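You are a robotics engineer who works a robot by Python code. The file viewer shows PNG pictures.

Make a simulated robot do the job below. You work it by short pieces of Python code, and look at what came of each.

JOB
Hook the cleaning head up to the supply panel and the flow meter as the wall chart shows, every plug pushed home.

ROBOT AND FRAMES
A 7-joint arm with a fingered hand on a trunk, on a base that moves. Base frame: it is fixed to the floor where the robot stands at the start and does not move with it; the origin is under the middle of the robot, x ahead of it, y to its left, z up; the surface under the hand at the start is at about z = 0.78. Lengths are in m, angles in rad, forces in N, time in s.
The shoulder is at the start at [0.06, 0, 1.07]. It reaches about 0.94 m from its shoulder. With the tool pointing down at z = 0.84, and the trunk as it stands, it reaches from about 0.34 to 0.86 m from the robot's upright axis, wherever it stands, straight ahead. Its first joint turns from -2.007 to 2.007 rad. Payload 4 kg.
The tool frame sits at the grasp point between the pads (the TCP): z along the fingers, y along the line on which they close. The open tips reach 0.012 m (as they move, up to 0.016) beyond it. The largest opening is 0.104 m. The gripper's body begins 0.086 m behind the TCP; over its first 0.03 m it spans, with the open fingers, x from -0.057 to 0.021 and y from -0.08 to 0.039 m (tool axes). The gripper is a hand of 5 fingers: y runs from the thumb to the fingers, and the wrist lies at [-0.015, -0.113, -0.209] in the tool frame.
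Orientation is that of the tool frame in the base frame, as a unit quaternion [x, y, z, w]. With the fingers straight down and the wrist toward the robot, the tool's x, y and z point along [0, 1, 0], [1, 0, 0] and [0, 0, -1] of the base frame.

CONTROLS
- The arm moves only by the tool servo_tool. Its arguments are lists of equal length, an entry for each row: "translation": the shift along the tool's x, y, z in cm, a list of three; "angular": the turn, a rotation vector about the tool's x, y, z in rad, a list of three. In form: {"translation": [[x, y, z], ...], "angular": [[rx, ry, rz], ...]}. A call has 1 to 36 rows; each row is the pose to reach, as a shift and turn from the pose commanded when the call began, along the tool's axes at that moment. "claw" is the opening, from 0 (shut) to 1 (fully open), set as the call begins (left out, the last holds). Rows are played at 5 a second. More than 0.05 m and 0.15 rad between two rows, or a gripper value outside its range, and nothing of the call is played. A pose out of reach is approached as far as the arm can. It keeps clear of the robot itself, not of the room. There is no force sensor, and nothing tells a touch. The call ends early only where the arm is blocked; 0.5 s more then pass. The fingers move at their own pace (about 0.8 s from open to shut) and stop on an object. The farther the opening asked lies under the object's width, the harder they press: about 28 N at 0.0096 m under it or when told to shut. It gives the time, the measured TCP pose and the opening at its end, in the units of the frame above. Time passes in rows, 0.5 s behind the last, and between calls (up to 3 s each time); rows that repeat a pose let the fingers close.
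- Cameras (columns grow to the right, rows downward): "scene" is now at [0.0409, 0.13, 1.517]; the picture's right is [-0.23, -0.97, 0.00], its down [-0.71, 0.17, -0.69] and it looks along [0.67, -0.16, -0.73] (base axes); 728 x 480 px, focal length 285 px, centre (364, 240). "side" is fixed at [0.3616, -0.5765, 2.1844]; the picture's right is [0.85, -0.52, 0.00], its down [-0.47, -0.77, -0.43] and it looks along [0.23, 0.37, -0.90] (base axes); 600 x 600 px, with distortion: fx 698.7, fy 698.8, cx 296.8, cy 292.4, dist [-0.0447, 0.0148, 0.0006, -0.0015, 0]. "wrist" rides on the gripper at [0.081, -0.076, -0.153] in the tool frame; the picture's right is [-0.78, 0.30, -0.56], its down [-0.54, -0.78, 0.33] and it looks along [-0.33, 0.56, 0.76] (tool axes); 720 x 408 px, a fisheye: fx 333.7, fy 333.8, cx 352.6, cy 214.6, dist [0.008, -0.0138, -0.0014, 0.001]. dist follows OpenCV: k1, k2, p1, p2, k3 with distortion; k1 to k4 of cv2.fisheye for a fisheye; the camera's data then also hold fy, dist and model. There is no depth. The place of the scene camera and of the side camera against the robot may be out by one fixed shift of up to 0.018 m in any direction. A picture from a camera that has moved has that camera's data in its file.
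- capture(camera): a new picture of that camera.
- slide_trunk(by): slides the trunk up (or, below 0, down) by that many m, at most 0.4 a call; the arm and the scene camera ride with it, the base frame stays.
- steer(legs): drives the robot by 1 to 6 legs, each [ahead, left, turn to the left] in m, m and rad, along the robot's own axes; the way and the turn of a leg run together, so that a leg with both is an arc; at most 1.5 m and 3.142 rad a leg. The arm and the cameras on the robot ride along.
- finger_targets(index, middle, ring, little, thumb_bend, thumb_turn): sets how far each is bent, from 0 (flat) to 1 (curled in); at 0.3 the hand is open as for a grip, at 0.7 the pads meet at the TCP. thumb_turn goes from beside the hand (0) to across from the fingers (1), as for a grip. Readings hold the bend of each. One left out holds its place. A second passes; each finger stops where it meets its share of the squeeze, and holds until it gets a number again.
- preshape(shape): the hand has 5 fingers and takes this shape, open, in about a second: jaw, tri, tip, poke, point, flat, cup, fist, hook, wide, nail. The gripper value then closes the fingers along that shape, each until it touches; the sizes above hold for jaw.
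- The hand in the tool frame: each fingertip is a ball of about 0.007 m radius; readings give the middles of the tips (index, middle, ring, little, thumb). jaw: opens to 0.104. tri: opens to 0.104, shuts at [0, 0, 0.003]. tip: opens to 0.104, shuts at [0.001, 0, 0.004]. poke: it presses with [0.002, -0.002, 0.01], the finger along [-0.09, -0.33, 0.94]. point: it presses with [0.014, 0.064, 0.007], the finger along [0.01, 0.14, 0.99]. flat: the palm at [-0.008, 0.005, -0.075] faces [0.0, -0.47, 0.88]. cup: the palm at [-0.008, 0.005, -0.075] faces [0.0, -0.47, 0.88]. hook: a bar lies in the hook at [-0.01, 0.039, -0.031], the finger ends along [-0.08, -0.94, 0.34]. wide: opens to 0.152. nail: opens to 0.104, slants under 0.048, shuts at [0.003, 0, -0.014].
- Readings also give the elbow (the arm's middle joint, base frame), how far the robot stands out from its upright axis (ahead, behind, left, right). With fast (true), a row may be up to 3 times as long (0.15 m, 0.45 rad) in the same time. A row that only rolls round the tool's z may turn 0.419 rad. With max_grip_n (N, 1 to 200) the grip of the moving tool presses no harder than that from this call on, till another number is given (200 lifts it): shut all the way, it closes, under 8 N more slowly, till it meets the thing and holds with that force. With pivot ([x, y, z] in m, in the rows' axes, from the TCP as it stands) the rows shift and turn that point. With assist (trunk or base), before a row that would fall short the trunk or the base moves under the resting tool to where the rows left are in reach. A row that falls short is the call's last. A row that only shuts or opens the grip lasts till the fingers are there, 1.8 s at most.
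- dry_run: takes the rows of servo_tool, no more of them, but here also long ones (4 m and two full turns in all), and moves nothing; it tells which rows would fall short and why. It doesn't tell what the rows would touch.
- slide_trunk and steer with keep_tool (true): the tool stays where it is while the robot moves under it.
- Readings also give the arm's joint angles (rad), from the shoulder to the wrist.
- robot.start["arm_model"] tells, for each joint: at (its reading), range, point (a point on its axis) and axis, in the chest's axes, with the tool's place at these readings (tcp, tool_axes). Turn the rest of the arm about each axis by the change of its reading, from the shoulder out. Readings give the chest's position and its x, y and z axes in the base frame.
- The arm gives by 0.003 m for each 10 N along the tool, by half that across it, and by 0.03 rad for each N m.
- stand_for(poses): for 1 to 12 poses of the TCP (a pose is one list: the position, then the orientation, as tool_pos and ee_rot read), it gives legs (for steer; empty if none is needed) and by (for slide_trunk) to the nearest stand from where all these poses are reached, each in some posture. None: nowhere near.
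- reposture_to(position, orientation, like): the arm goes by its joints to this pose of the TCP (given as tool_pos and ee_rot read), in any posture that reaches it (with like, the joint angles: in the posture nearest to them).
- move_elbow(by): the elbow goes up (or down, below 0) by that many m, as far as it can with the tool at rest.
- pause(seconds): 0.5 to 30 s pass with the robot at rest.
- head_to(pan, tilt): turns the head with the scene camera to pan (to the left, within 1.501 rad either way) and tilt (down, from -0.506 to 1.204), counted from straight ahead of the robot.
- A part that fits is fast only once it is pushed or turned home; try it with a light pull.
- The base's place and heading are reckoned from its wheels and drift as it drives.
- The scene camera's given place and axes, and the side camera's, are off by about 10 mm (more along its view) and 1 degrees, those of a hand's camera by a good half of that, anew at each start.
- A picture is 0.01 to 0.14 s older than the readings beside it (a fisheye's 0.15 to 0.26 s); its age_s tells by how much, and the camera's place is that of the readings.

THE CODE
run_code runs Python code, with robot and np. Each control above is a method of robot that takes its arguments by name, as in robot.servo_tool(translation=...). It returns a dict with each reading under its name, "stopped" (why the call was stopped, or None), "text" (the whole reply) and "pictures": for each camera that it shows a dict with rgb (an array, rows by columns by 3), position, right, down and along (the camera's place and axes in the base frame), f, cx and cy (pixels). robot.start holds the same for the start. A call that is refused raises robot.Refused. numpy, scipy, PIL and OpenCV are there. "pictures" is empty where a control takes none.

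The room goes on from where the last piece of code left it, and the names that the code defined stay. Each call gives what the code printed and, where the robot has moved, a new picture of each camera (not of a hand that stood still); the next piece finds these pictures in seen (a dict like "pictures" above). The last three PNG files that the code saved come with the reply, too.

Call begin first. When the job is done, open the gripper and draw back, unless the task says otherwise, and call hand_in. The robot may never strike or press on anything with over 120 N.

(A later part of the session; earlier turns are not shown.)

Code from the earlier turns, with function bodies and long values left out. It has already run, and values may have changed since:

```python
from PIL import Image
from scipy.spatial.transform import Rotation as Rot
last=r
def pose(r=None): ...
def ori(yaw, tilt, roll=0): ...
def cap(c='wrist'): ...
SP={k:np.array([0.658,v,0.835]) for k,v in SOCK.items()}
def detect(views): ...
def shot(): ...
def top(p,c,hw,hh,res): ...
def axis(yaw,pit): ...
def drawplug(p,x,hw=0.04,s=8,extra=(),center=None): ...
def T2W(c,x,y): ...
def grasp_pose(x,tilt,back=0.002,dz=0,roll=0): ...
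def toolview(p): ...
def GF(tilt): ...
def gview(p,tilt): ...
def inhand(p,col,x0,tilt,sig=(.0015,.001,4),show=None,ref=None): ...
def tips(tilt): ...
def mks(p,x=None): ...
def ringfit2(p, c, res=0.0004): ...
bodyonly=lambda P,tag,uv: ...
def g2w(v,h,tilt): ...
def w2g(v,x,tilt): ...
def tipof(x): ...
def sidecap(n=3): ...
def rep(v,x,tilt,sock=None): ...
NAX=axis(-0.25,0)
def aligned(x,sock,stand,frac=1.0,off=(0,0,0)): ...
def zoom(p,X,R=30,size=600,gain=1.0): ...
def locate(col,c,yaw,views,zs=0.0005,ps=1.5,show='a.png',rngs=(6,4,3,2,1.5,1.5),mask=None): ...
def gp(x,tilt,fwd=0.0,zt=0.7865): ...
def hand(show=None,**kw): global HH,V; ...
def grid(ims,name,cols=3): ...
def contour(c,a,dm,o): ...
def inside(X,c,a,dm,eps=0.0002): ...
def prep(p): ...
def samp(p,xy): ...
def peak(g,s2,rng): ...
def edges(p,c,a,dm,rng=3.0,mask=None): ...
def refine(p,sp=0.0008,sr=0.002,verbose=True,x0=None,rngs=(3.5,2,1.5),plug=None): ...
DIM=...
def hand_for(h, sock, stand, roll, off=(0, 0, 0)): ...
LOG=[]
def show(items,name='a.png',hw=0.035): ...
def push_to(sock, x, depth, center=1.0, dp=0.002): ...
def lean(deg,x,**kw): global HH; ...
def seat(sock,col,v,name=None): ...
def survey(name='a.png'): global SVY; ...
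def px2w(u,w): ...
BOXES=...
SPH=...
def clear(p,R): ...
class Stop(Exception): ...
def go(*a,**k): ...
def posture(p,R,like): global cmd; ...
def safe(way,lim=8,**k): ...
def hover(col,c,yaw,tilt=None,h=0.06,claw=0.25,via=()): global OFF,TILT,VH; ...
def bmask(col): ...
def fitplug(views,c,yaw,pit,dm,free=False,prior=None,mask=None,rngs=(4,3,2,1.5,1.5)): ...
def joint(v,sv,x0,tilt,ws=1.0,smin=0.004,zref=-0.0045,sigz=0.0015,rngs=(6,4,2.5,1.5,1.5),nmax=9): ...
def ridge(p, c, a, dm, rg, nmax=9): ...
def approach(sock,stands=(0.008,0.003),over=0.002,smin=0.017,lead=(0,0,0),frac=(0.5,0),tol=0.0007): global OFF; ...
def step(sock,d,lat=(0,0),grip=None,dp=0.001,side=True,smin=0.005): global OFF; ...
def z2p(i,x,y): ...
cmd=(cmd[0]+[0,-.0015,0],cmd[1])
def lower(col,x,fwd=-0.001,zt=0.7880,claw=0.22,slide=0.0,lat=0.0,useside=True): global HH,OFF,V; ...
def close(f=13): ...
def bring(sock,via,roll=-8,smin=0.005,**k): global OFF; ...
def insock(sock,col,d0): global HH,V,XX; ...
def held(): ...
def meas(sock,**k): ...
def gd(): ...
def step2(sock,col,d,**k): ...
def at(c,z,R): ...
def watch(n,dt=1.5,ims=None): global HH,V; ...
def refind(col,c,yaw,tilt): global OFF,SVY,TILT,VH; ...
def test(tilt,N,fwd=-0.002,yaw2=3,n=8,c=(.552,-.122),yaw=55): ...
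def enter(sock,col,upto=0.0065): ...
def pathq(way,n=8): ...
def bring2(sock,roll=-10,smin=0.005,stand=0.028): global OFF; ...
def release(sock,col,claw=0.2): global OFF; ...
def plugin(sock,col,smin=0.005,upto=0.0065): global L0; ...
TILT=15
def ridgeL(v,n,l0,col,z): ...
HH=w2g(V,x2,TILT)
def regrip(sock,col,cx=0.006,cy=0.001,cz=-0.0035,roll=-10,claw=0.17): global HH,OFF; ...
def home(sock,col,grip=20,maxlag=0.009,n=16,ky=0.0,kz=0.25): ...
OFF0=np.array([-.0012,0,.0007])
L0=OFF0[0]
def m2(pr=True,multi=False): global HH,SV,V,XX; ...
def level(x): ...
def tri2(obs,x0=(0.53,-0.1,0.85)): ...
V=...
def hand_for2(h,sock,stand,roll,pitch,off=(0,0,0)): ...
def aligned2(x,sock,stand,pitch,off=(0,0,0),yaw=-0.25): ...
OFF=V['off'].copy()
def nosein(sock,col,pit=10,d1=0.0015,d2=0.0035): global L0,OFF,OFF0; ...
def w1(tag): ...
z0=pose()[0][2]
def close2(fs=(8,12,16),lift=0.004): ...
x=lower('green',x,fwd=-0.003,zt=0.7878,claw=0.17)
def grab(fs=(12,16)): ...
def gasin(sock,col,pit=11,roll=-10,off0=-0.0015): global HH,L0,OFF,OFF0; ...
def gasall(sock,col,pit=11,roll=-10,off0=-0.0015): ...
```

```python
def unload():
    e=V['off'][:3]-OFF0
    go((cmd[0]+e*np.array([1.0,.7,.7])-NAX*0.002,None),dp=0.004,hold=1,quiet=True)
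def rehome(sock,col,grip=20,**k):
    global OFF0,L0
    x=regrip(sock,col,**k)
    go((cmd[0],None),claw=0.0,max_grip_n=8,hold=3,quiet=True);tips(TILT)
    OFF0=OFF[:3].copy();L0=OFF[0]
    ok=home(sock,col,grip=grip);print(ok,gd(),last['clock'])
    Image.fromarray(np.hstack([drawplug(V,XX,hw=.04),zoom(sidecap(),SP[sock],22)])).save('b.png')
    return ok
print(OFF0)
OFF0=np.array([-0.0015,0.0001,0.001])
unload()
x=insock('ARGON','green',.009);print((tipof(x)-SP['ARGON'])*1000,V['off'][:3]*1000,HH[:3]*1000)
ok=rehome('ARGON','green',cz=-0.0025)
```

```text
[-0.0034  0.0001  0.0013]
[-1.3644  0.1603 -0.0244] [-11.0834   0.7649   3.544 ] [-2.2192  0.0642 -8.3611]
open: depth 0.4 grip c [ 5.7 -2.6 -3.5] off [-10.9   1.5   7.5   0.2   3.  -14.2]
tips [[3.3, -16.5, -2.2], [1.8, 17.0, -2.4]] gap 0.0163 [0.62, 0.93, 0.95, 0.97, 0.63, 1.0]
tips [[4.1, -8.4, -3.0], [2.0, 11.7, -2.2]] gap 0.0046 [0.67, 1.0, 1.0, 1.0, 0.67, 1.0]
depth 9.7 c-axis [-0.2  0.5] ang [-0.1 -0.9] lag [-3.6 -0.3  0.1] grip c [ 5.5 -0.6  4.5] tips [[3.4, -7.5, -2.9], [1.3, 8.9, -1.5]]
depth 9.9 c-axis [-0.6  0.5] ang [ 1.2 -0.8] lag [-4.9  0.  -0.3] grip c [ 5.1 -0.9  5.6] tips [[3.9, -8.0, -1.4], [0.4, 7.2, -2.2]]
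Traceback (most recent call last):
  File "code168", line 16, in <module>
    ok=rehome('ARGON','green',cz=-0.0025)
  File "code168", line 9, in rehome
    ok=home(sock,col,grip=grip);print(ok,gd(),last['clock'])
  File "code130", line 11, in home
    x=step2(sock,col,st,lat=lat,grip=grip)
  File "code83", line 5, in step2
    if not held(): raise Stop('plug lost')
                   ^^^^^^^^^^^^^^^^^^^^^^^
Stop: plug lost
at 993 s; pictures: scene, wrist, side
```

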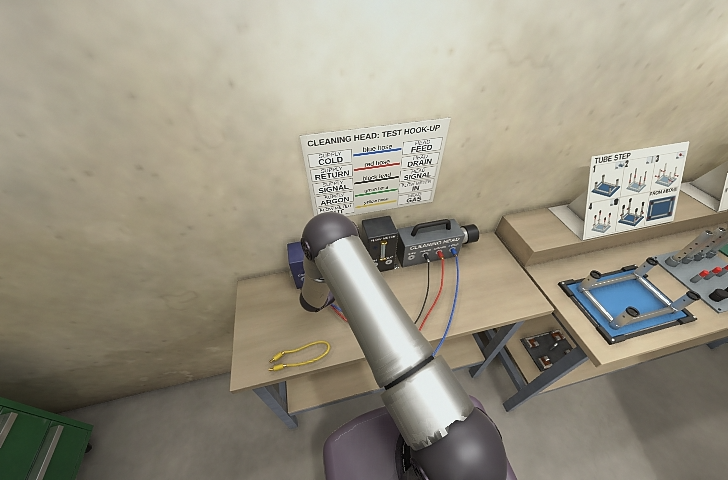

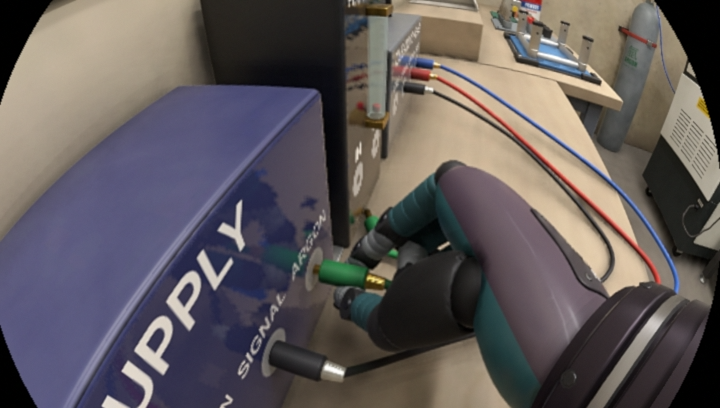

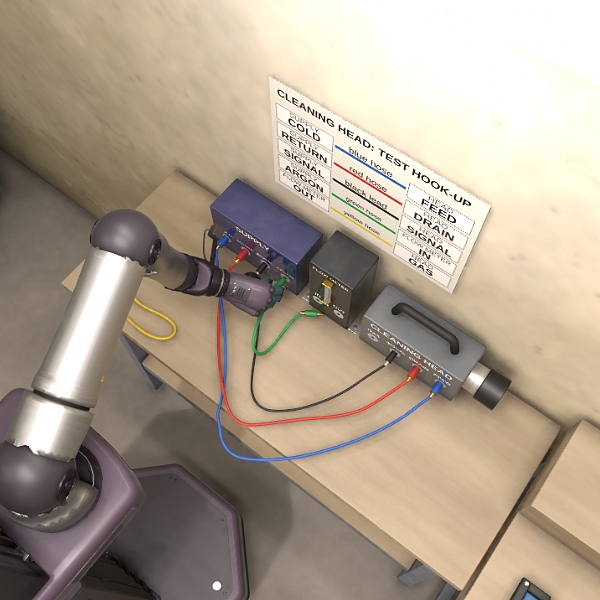

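```python
def unload():
    global OFF
    e=V['off'][:3]-OFF0
    go((cmd[0]+e*np.array([1.0,.7,.7])-NAX*0.001,None),dp=0.004,hold=1,quiet=True)
    OFF=np.r_[pose()[0]-cmd[0],0,0,0]
go((cmd[0]-NAX*0.003,None),claw=0.19,max_grip_n=200,hold=3,quiet=True)
OFF=np.r_[pose()[0]-cmd[0],0,0,0];print(OFF)
V=refine(shot(),sp=.002);OFF=V['off'].copy()
HH=w2g(V,np.r_[SP['ARGON']+NAX*(0.0098-0.0275),-.25,0,DIM['green']],TILT);print(HH[:5])
x=regrip('ARGON','green',cz=-0.0025,cy=0.0005)
print(pose()[0]-cmd[0])
Image.fromarray(np.hstack([drawplug(V,XX,hw=.04),zoom(sidecap(),SP['ARGON'],22)])).save('b.png')
```

```text
[-0.0036  0.0004  0.0003  0.      0.      0.    ]
refine ['SSIG', 'ARGON', 'IN', 'OUT', 'GAS', 'HSIG'] [-2.  -0.2  0.   0.2  0.2 -3.6] med 0.23
[0.005  0.0001 0.0049 0.2027 0.0465]
open: depth 9.5 grip c [ 4.8  0.3 -1.2] off [-0.9 -0.2 -1.  -0.2  1.1 -3.8]
tips [[3.4, -16.3, -2.1], [2.2, 16.8, -2.7]] gap 0.0183 [0.62, 0.93, 0.95, 0.96, 0.62, 1.0]
[-0.0023  0.0001 -0.0005]
at 997 s; pictures: scene, wrist, side, b.png
```

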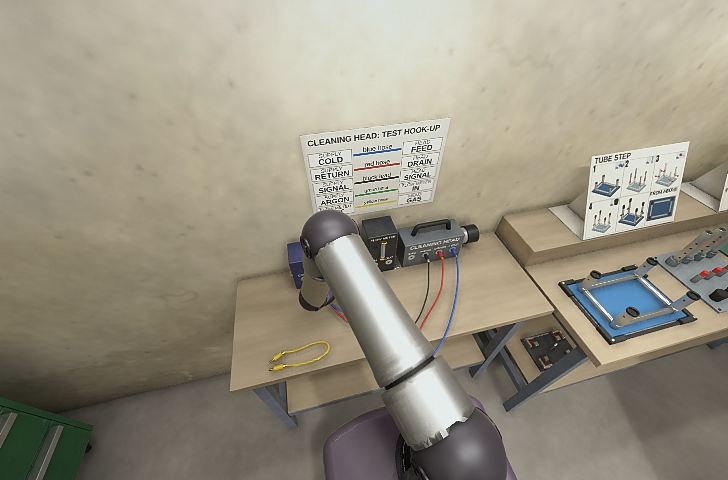

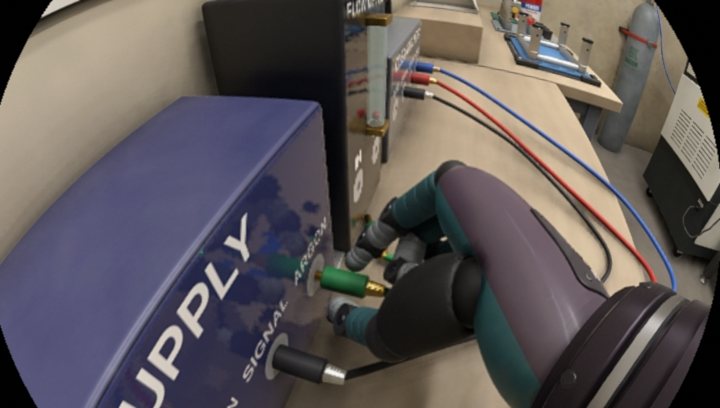

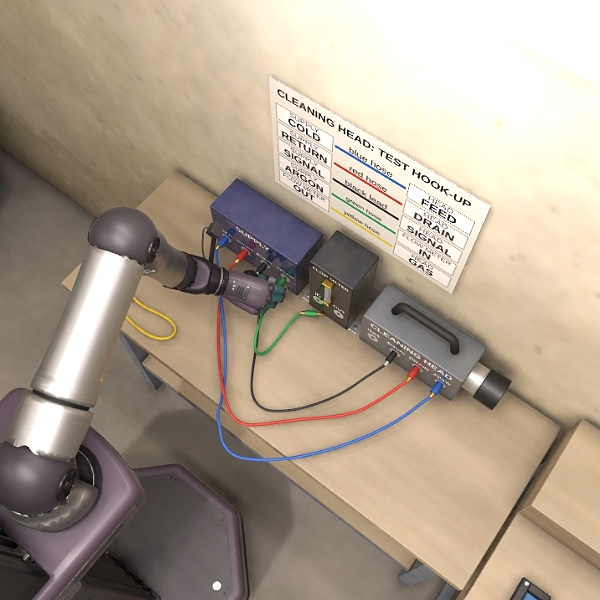

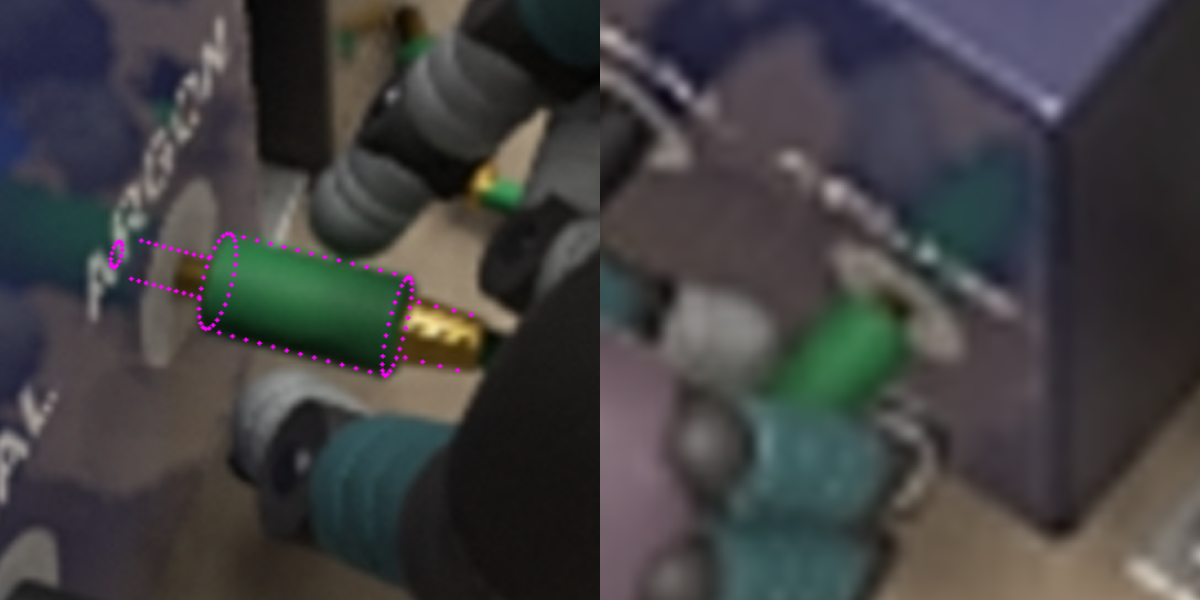

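```python
go((cmd[0]+[-0.0015,0,0.0008],None),hold=0,quiet=True);HH[0]+=.0015;HH[2]-=.0008
go((cmd[0],None),claw=0.0,max_grip_n=8,hold=3,quiet=True);tips(TILT)
OFF0=np.array([-0.001,-0.0002,0.0]);L0=OFF0[0]
ok=home('ARGON','green',grip=25,maxlag=0.010);print(ok,gd(),last['clock'])
Image.fromarray(np.hstack([drawplug(V,XX,hw=.04),zoom(sidecap(),SP['ARGON'],22)])).save('b.png')
```

```text
tips [[2.0, -10.5, -2.7], [2.0, 13.2, -2.6]] gap 0.007 [0.66, 0.99, 1.0, 1.0, 0.67, 1.0]
depth 9.3 c-axis [-0.1  0.4] ang [-0.4 -0.6] lag [-3.3 -0.2  0.9] grip c [ 6.6  0.4 -4. ] tips [[4.1, -9.8, -2.7], [1.7, 10.8, -1.9]]
depth 9.3 c-axis [0.  0.3] ang [-0.4 -0.6] lag [-4.7 -0.1  0.9] grip c [ 6.   0.5 -4.1] tips [[4.1, -9.8, -2.7], [1.5, 10.8, -2.8]]
depth 9.5 c-axis [0.  0.3] ang [-0.9 -0.2] lag [-6.  -0.3  0.8] grip c [ 5.4  0.6 -3.8] tips [[4.1, -9.8, -2.7], [1.5, 10.8, -2.8]]
depth 10.1 c-axis [0.2 0.2] ang [-1.3 -0. ] lag [-7.1 -0.3  0.9] grip c [ 5.1  0.8 -3.5] tips [[4.1, -9.8, -2.7], [1.5, 10.8, -2.8]]
depth 10.3 c-axis [0.2 0.1] ang [-0.9  0.1] lag [-8.8 -0.1  1.4] grip c [ 5.1  0.6 -3.5] tips [[4.1, -9.8, -2.7], [1.5, 10.8, -2.8]]
depth 14.4 c-axis [0.4 0. ] ang [-2.3  0.2] lag [-7.1  0.2  1.7] grip c [ 5.5  0.4 -3.3] tips [[4.1, -9.8, -2.7], [2.3, 10.6, -2.5]]
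depth 14.5 c-axis [0.4 0.1] ang [-2.4  0.1] lag [-8.  -0.3  1.5] grip c [ 5.3  0.6 -3. ] tips [[4.1, -9.8, -2.7], [2.3, 10.6, -2.5]]
HOME
True 20.5 1006.3
at 1006 s; pictures: scene, wrist, side, b.png
```

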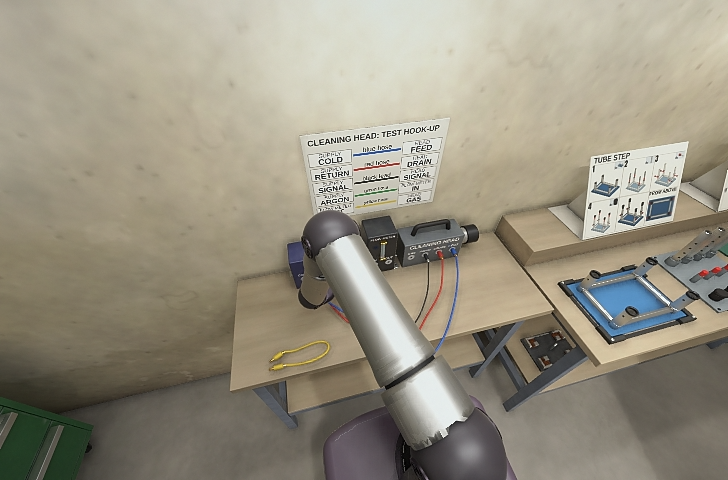

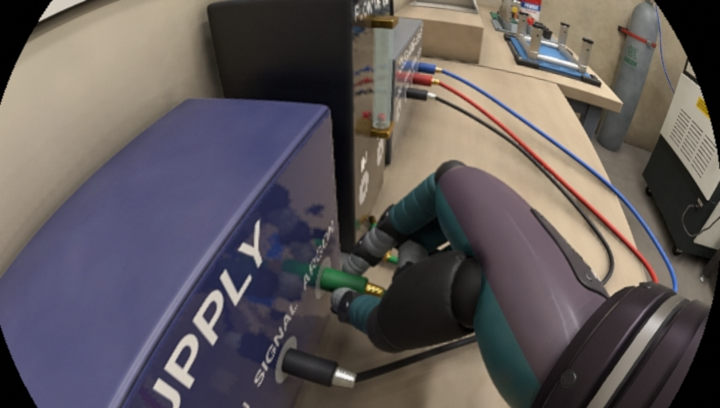

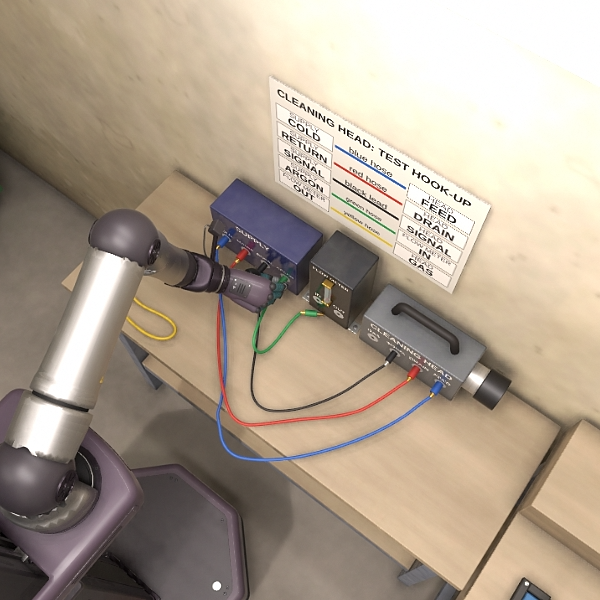

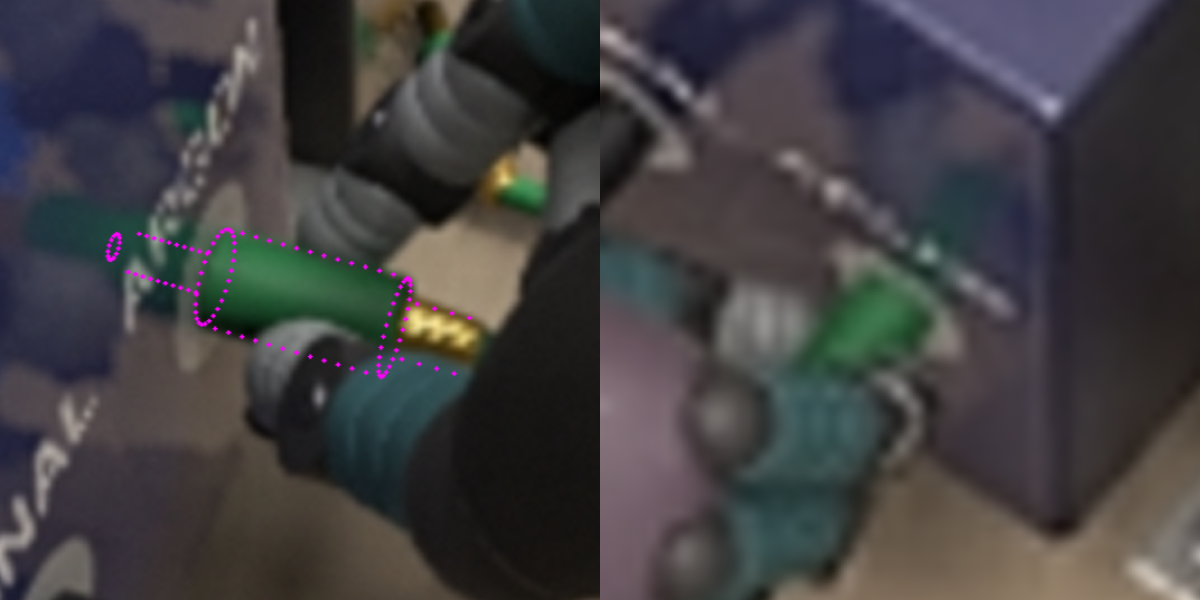

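```python
release('ARGON','green')
safe([(cmd[0]+[-.03,0,.05],None),(np.array([.50,-.35,.97]),ori(20,40)),(np.array([.48,-.50,.97]),ori(55,40))],dp=0.04,hold=1)
survey('c.png')
```

```text
depth 14.4 c-axis [0.4 0. ] ang [-1.8  0.1] lag [-1.7 -0.5  0.5] grip c [ 7.9  0.6 -2.1] tips [[5.3, -10.1, -0.4], [4.1, 12.3, -0.7]]
refine ['SSIG', 'ARGON', 'IN', 'OUT', 'GAS', 'HSIG'] [-0.9 -0.5 -0.   2.4  2.1 -6.2] med 0.15
ARGON gap body-ring mm 0.4 [-0.4  0.1] 0.23 30
at [ 0.4773 -0.4995  0.9698] err mm [-2.7  0.5 -0.2] deg [ 0.04  0.09 -0.37] gap 0.0228 q [0.852, 0.799, -0.021, 1.974, -1.271, -0.764, 1.405]
at 1015 s; pictures: scene, wrist, side, b.png, c.png
```

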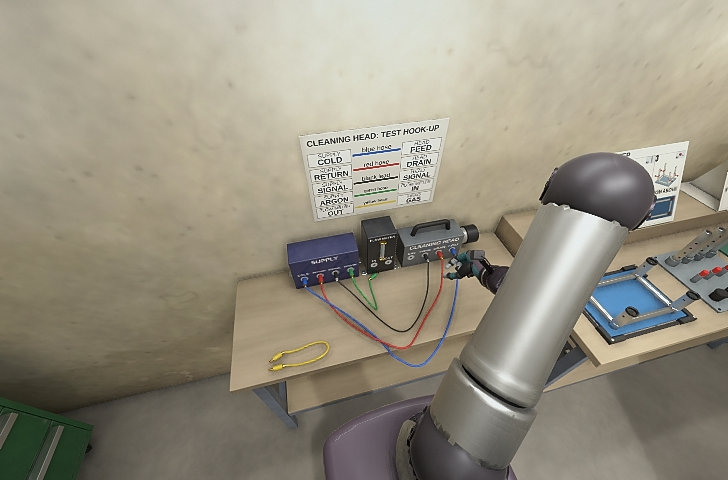

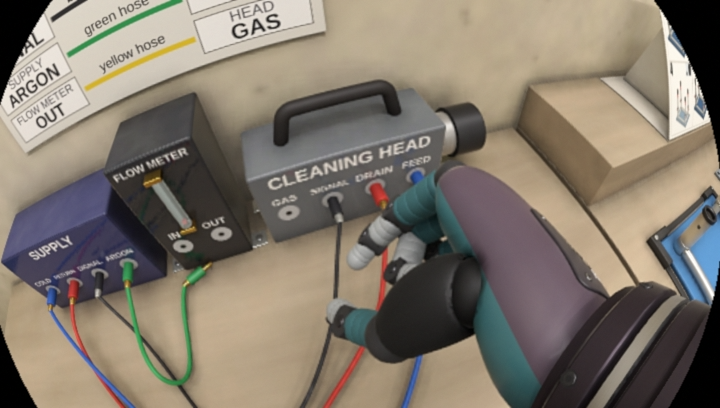

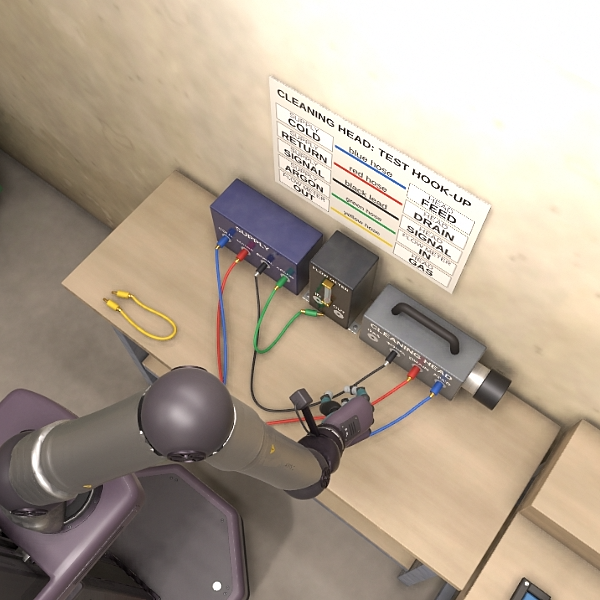

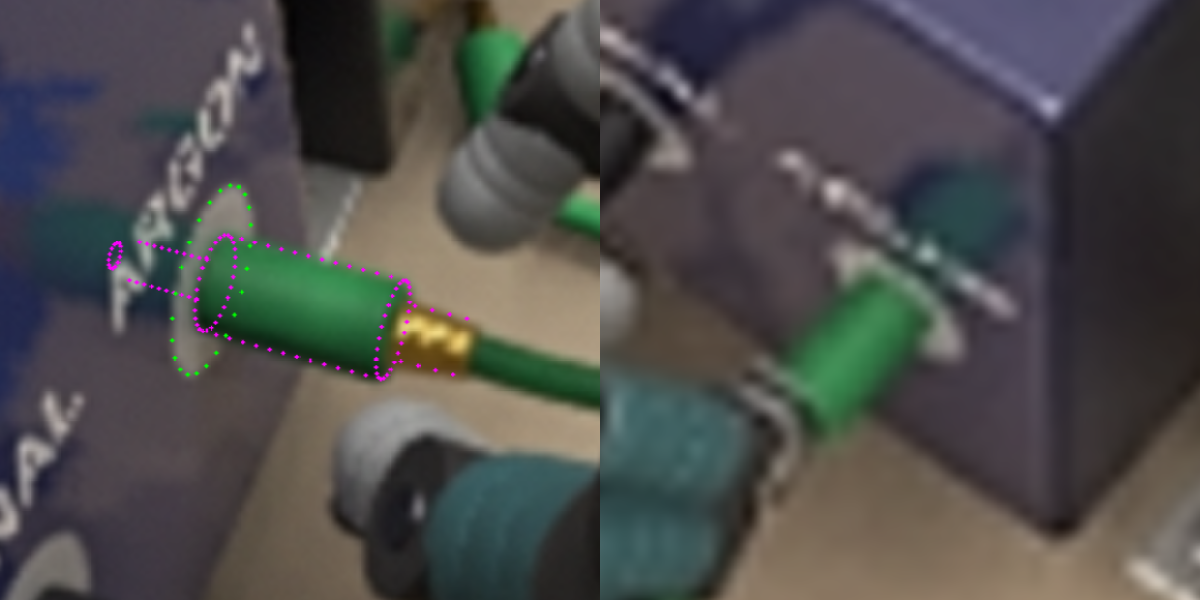

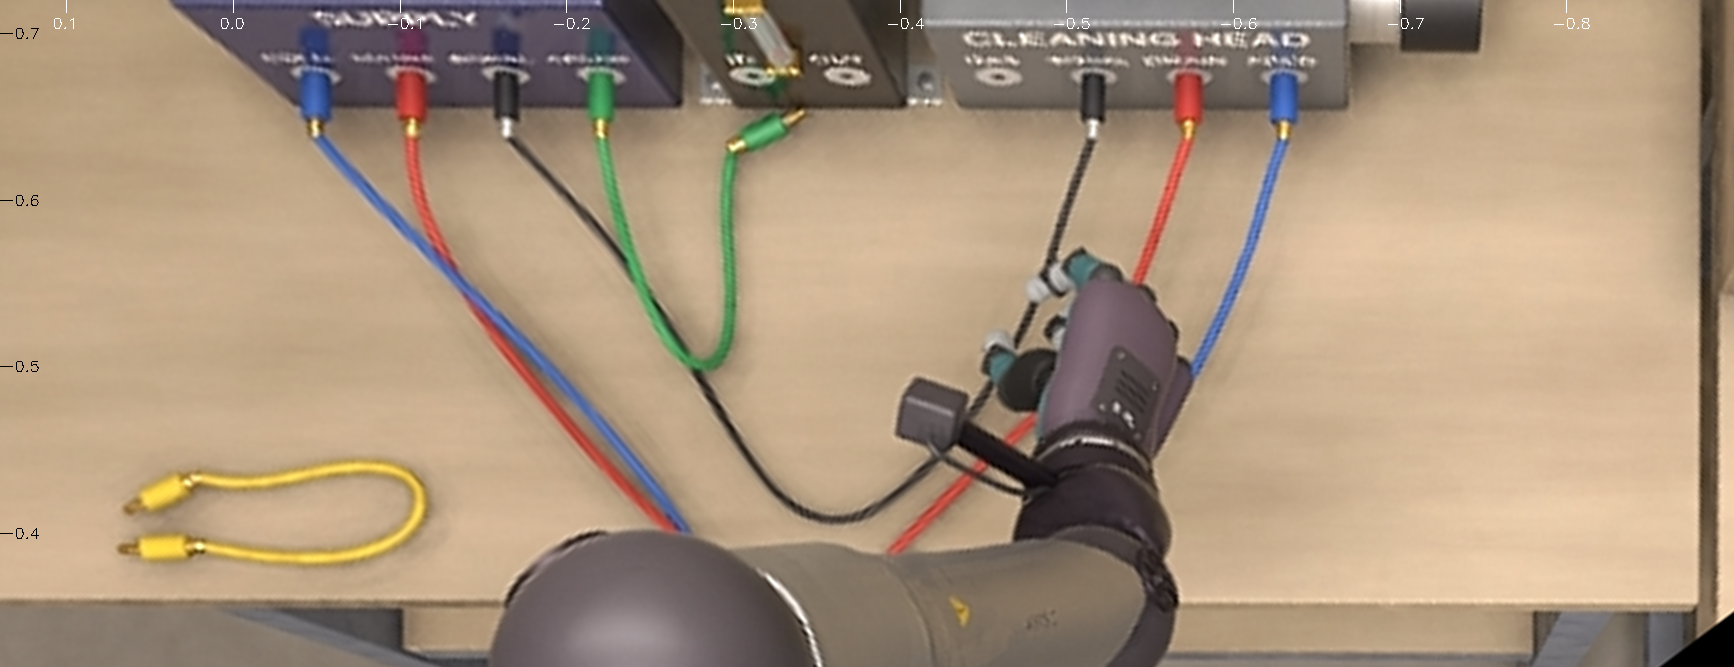

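```python
TILT=40
R=ori(0,20)
way=[(np.array([.52,-.35,.95]),ori(10,30)),at((0.56,-0.277,0),0.85,R)]
pathq(way+[at((0.56,-0.277,0),0.7915,R),at((0.485,-0.285,0),0.7915,R)])
safe(way,claw=0.0,max_grip_n=5,dp=0.035,hold=1,lim=5)
safe(at((0.56,-0.277,0),0.7915,R),dp=0.012,hold=1,lim=3)
s0=top(sidecap(),(0.56,-0.3,.788),.12,.12,.0005)
safe(at((0.482,-0.288,0),0.7915,R),dp=0.008,hold=1,lim=3)
s1=top(sidecap(),(0.56,-0.3,.788),.12,.12,.0005)
Image.fromarray(np.hstack([s0,s1])).save('a.png')
```

```text
q [-0.03  0.74 -0.    2.14  1.06 -0.66  0.45] err 0.0
  q [-0.24  1.06  0.01  1.73  1.78 -0.73  0.02] err 0.0
  q [-0.25  1.22 -0.    1.64  1.7  -0.71  0.12] err 0.0
  q [-0.27  1.19 -0.    1.88  1.5  -0.71  0.43] err 0.0
  min|q6| 0.63 maxstep 0.31
at [ 0.5567 -0.2766  0.8535] err mm [-2.1  0.9  0.2] deg [-0.09  0.1  -0.15] gap 0.0002 q [-0.387, 1.072, -0.176, 1.74, 1.925, -0.604, -0.031]
at [ 0.5575 -0.278   0.7953] err mm [-1.3 -0.5  0.5] deg [-0.09  0.1  -0.15] gap 0.0002 q [-0.398, 1.23, -0.187, 1.651, 1.874, -0.572, 0.075]
at [ 0.4797 -0.2885  0.7948] err mm [-1.2  0.   0. ] deg [-0.11 -0.02 -0.15] gap 0.0002 q [-0.564, 1.223, -0.312, 1.901, 1.677, -0.431, 0.45]
at 1023 s; pictures: scene, wrist, side, a.png
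```

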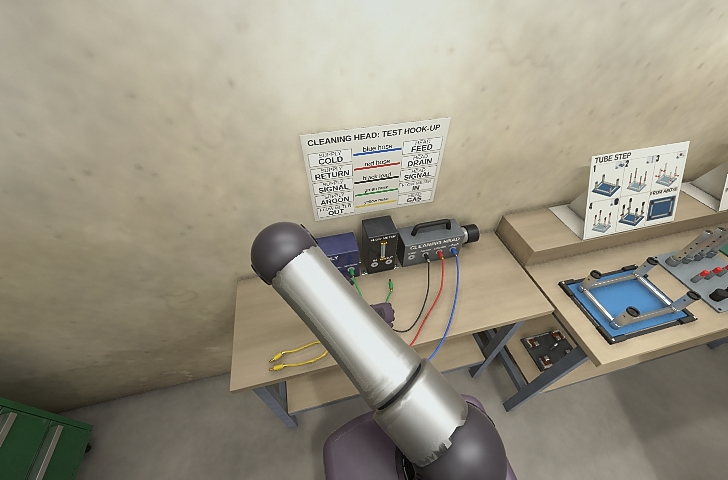

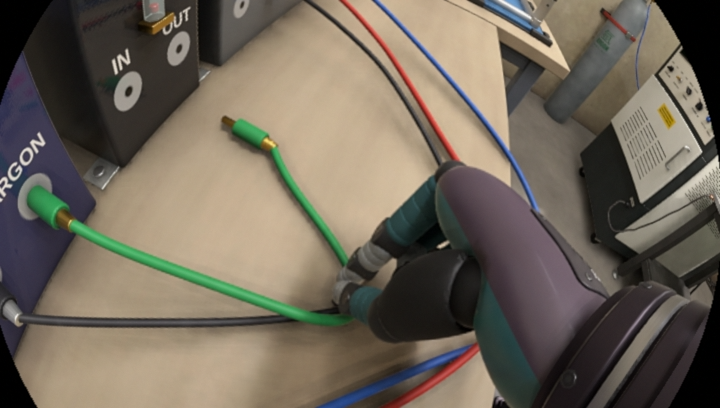

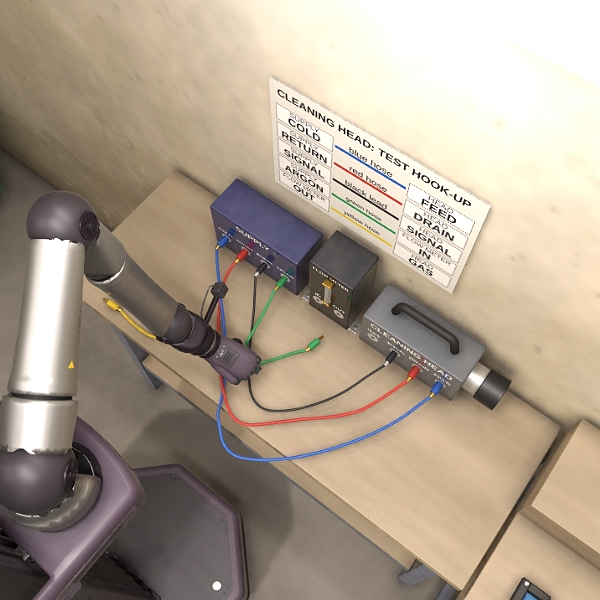

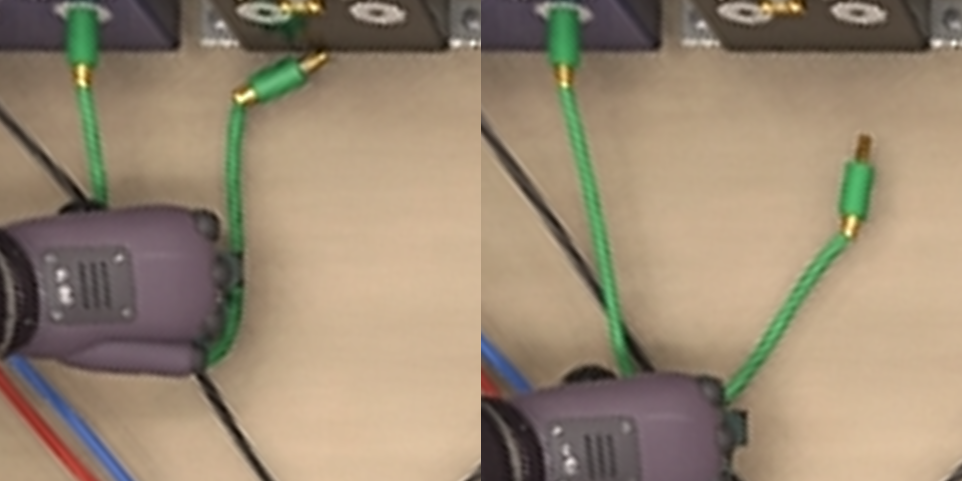

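```python
ims=[]
for n_ in (0.497,0.512):
    safe(at((n_,-0.286,0),0.7915,R),dp=0.004,hold=1,lim=3,quiet=True)
    ims.append(top(sidecap(),(0.56,-0.3,.788),.12,.12,.0005))
Image.fromarray(np.hstack(ims)).save('a.png')
```

```text
at 1026 s; pictures: scene, wrist, side, a.png
```

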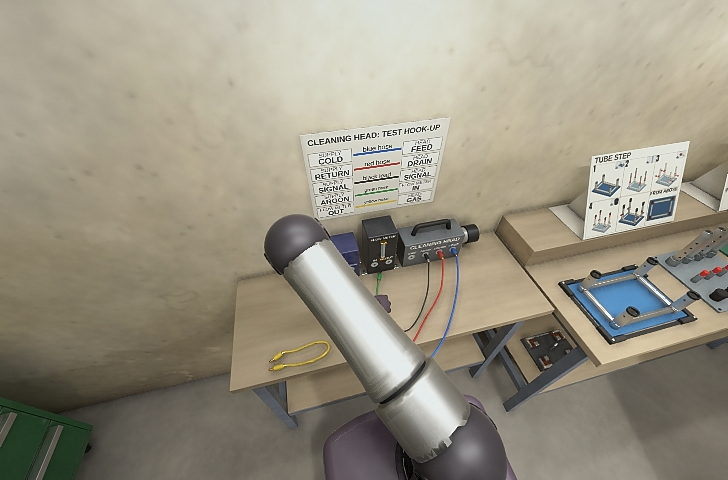

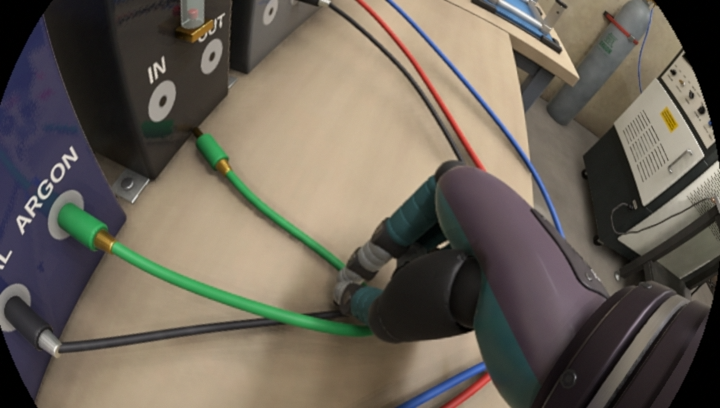

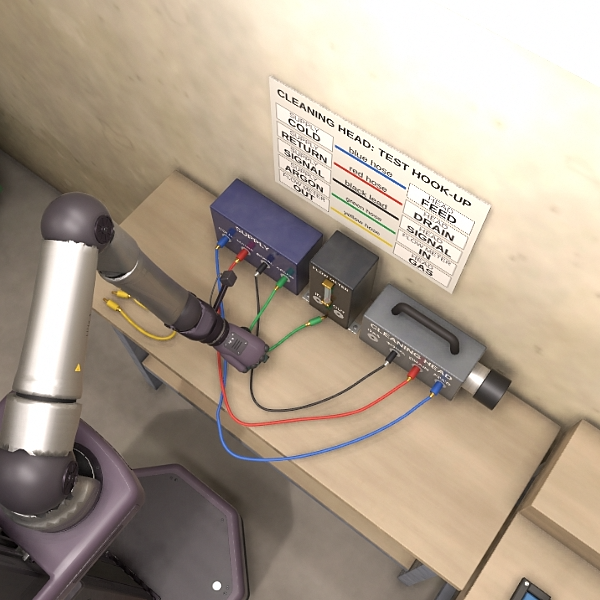

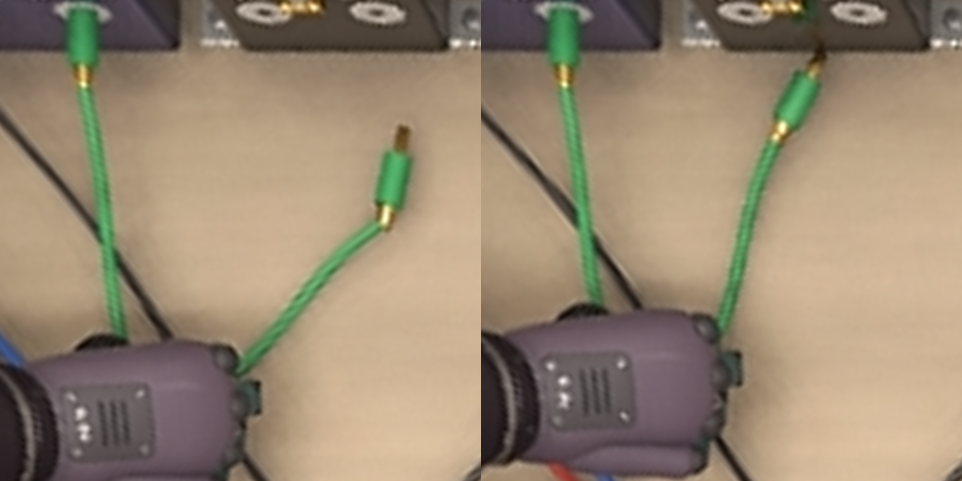

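```python
safe([at((0.53,-0.281,0),0.80,R),at((0.535,-0.281,0),0.86,R)],dp=0.012,hold=0,lim=3,quiet=True)
safe([(np.array([.50,-.40,.95]),ori(20,35)),(np.array([.48,-.50,.97]),ori(55,40))],claw=0.2,max_grip_n=200,dp=0.04,hold=1)
survey('c.png')
for yw in (-30,-20,-10):
    p,Rr=gp(np.r_[0.63,-0.338,0,yw],40,-.003,.788);print(yw,clear(p,Rr),clear(p+[0,0,.03],Rr))
print(SPH,BOXES)
```

```text
at [ 0.4783 -0.4993  0.9701] err mm [-1.7  0.7  0.1] deg [ 0.25  0.   -0.18] gap 0.022 q [0.768, 0.805, -0.119, 1.97, -1.255, -0.82, 1.436]
-30 [29. 22. 42. 41. 40. 54. 21. 13.] [41. 22. 42. 47. 53. 62. 41. 18.]
-20 [38. 30. 54. 41. 40. 82. 21. 13.] [48. 30. 54. 46. 53. 89. 39. 22.]
-10 [ 49.  31.  63.  41.  40. 108.  21.  13.] [ 55.  37.  63.  43.  53. 113.  36.  26.]
[(array([ 0.0877, -0.0835, -0.1683]), 0.026), ((0.0, -0.04, -0.05), 0.018), ((0, -0.04, -0.1), 0.024), ((0, 0.03, -0.06), 0.016), ((-0.015, 0, -0.1), 0.038), ((-0.015, -0.113, -0.209), 0.048), ((0, 0.028, -0.028), 0.011), ((0, -0.021, -0.017), 0.011)] [((0.656, -0.27, 0.78), (0.752, -0.036, 0.927)), ((0.655, -0.403, 0.78), (0.752, -0.299, 0.977)), ((0.654, -0.668, 0.78), (0.752, -0.433, 0.908)), ((0.69, -0.625, 0.9), (0.712, -0.475, 0.958)), ((0.64, -0.363, 0.87), (0.656, -0.341, 0.955)), ((0.752, -1.2, 0.7), (0.9, 0.5, 2.0)), ((0.668, -0.755, 0.81), (0.74, -0.668, 0.88))]
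at 1032 s; pictures: scene, wrist, side, c.png
```

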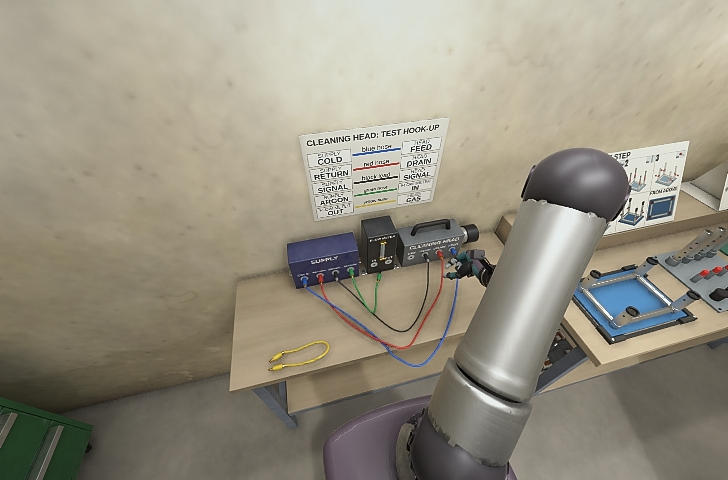

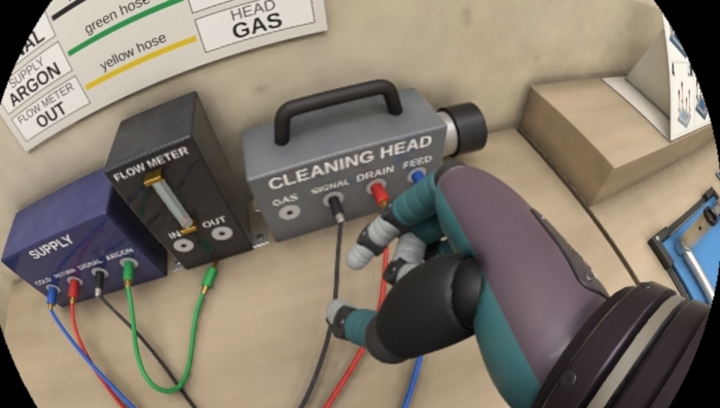

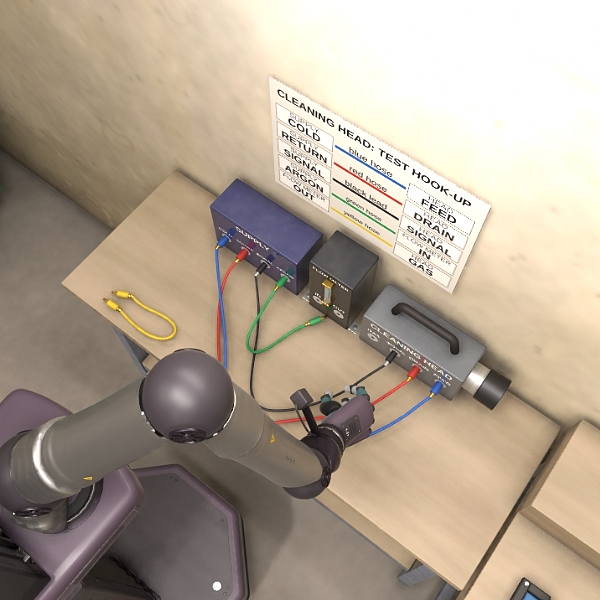

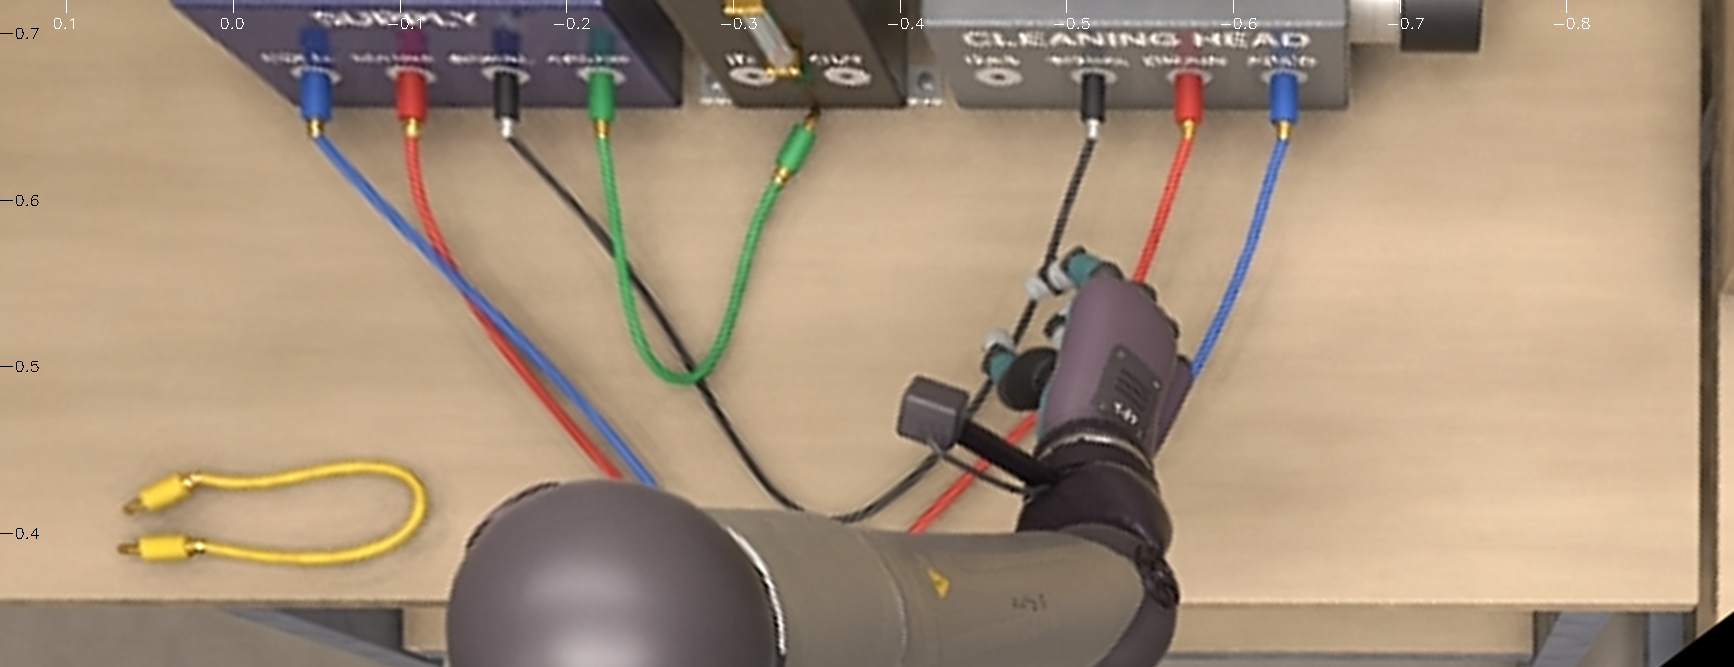

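```python
p,Rr=gp(np.r_[0.63,-0.338,0,-28],40,-.003,.788)
pathq([(np.array([.50,-.38,.95]),ori(20,40)),(np.array([.55,-.33,.90]),ori(-10,40)),(p+[-.02,0,.06],Rr),(p,Rr)])
x=hover('green',(0.630,-0.338),-28,tilt=40,via=[(np.array([.50,-.38,.95]),ori(20,40)),(np.array([.55,-.33,.91]),ori(-10,40))],claw=0.18)
x=lower('green',x,fwd=-0.003,zt=0.7882,claw=0.17)
print(cmd[0],pose()[0])
Image.fromarray(np.hstack([zoom(V,V['ep']+[0,0,-.003],70,600,gain=1.2),zoom(sidecap(),V['ep'],35,600)])).save('a.png')
```

```text
q [ 0.22  0.79  0.    2.29  0.31 -0.85  0.92] err 0.0
  q [-0.19  1.    0.01  1.91  1.4  -0.86  0.67] err 0.0
  q [-0.21  1.24  0.    1.46  1.87 -0.98  0.41] err 0.0
  q [-0.2   1.42  0.    1.27  1.88 -0.98  0.39] err 0.0
  min|q6| 0.73 maxstep 0.21
clear [73. 42. 64. 67. 75. 97. 52. 38.] [28. 21. 42. 39. 38. 57. 20. 11.]
at [ 0.6048 -0.3231  0.8502] err mm [-0.9  2.5  1. ] deg [-0.11 -0.18 -0.28] gap 0.0186 q [-0.175, 1.241, 0.084, 1.464, 1.822, -1.044, 0.438]
refine ['IN', 'OUT', 'GAS', 'HSIG', 'DRAIN', 'FEED'] [-2.3  0.6  0.3  0.8  0.1 -4.7] med 0.28
plug [  0.6297  -0.3375   0.7883 -28.5934  -2.2236] res 0.25 118
refine ['IN', 'OUT', 'GAS', 'HSIG', 'DRAIN'] [-3.1  0.4  0.8  0.9  0.1 -4.6] med 0.26
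tips [[2.5, -15.8, -3.0], [1.5, 17.0, -2.8]] gap 0.0186 [0.62, 0.93, 0.95, 0.96, 0.63, 1.0]
plug [  0.6297  -0.3377   0.7881 -27.703   -1.557 ] res 0.24 124
at [ 0.6253 -0.3355  0.7929] err mm [-2.6  0.5  2.8] deg [ 0.12 -0.01 -0.28] gap 0.019 q [-0.15, 1.415, 0.073, 1.278, 1.799, -1.021, 0.414]
refine ['IN', 'OUT', 'GAS', 'HSIG', 'DRAIN'] [-3.   0.   1.9  0.6 -0.  -6. ] med 0.21
tips [[3.3, -15.0, -3.9], [1.9, 17.1, -2.3]] gap 0.0154 [0.62, 0.93, 0.95, 0.96, 0.63, 1.0]
plug [  0.6299  -0.3383   0.7869 -27.8646  -0.8848] res 0.27 61
in grip frame [ 5.4  0.3 -5.1] [ 0.2 -0.9] tcp [ 0.6249 -0.336   0.792 ]
[ 0.6279 -0.3361  0.7901] [ 0.6255 -0.3359  0.7933]
at 1041 s; pictures: scene, wrist, side, a.png
```

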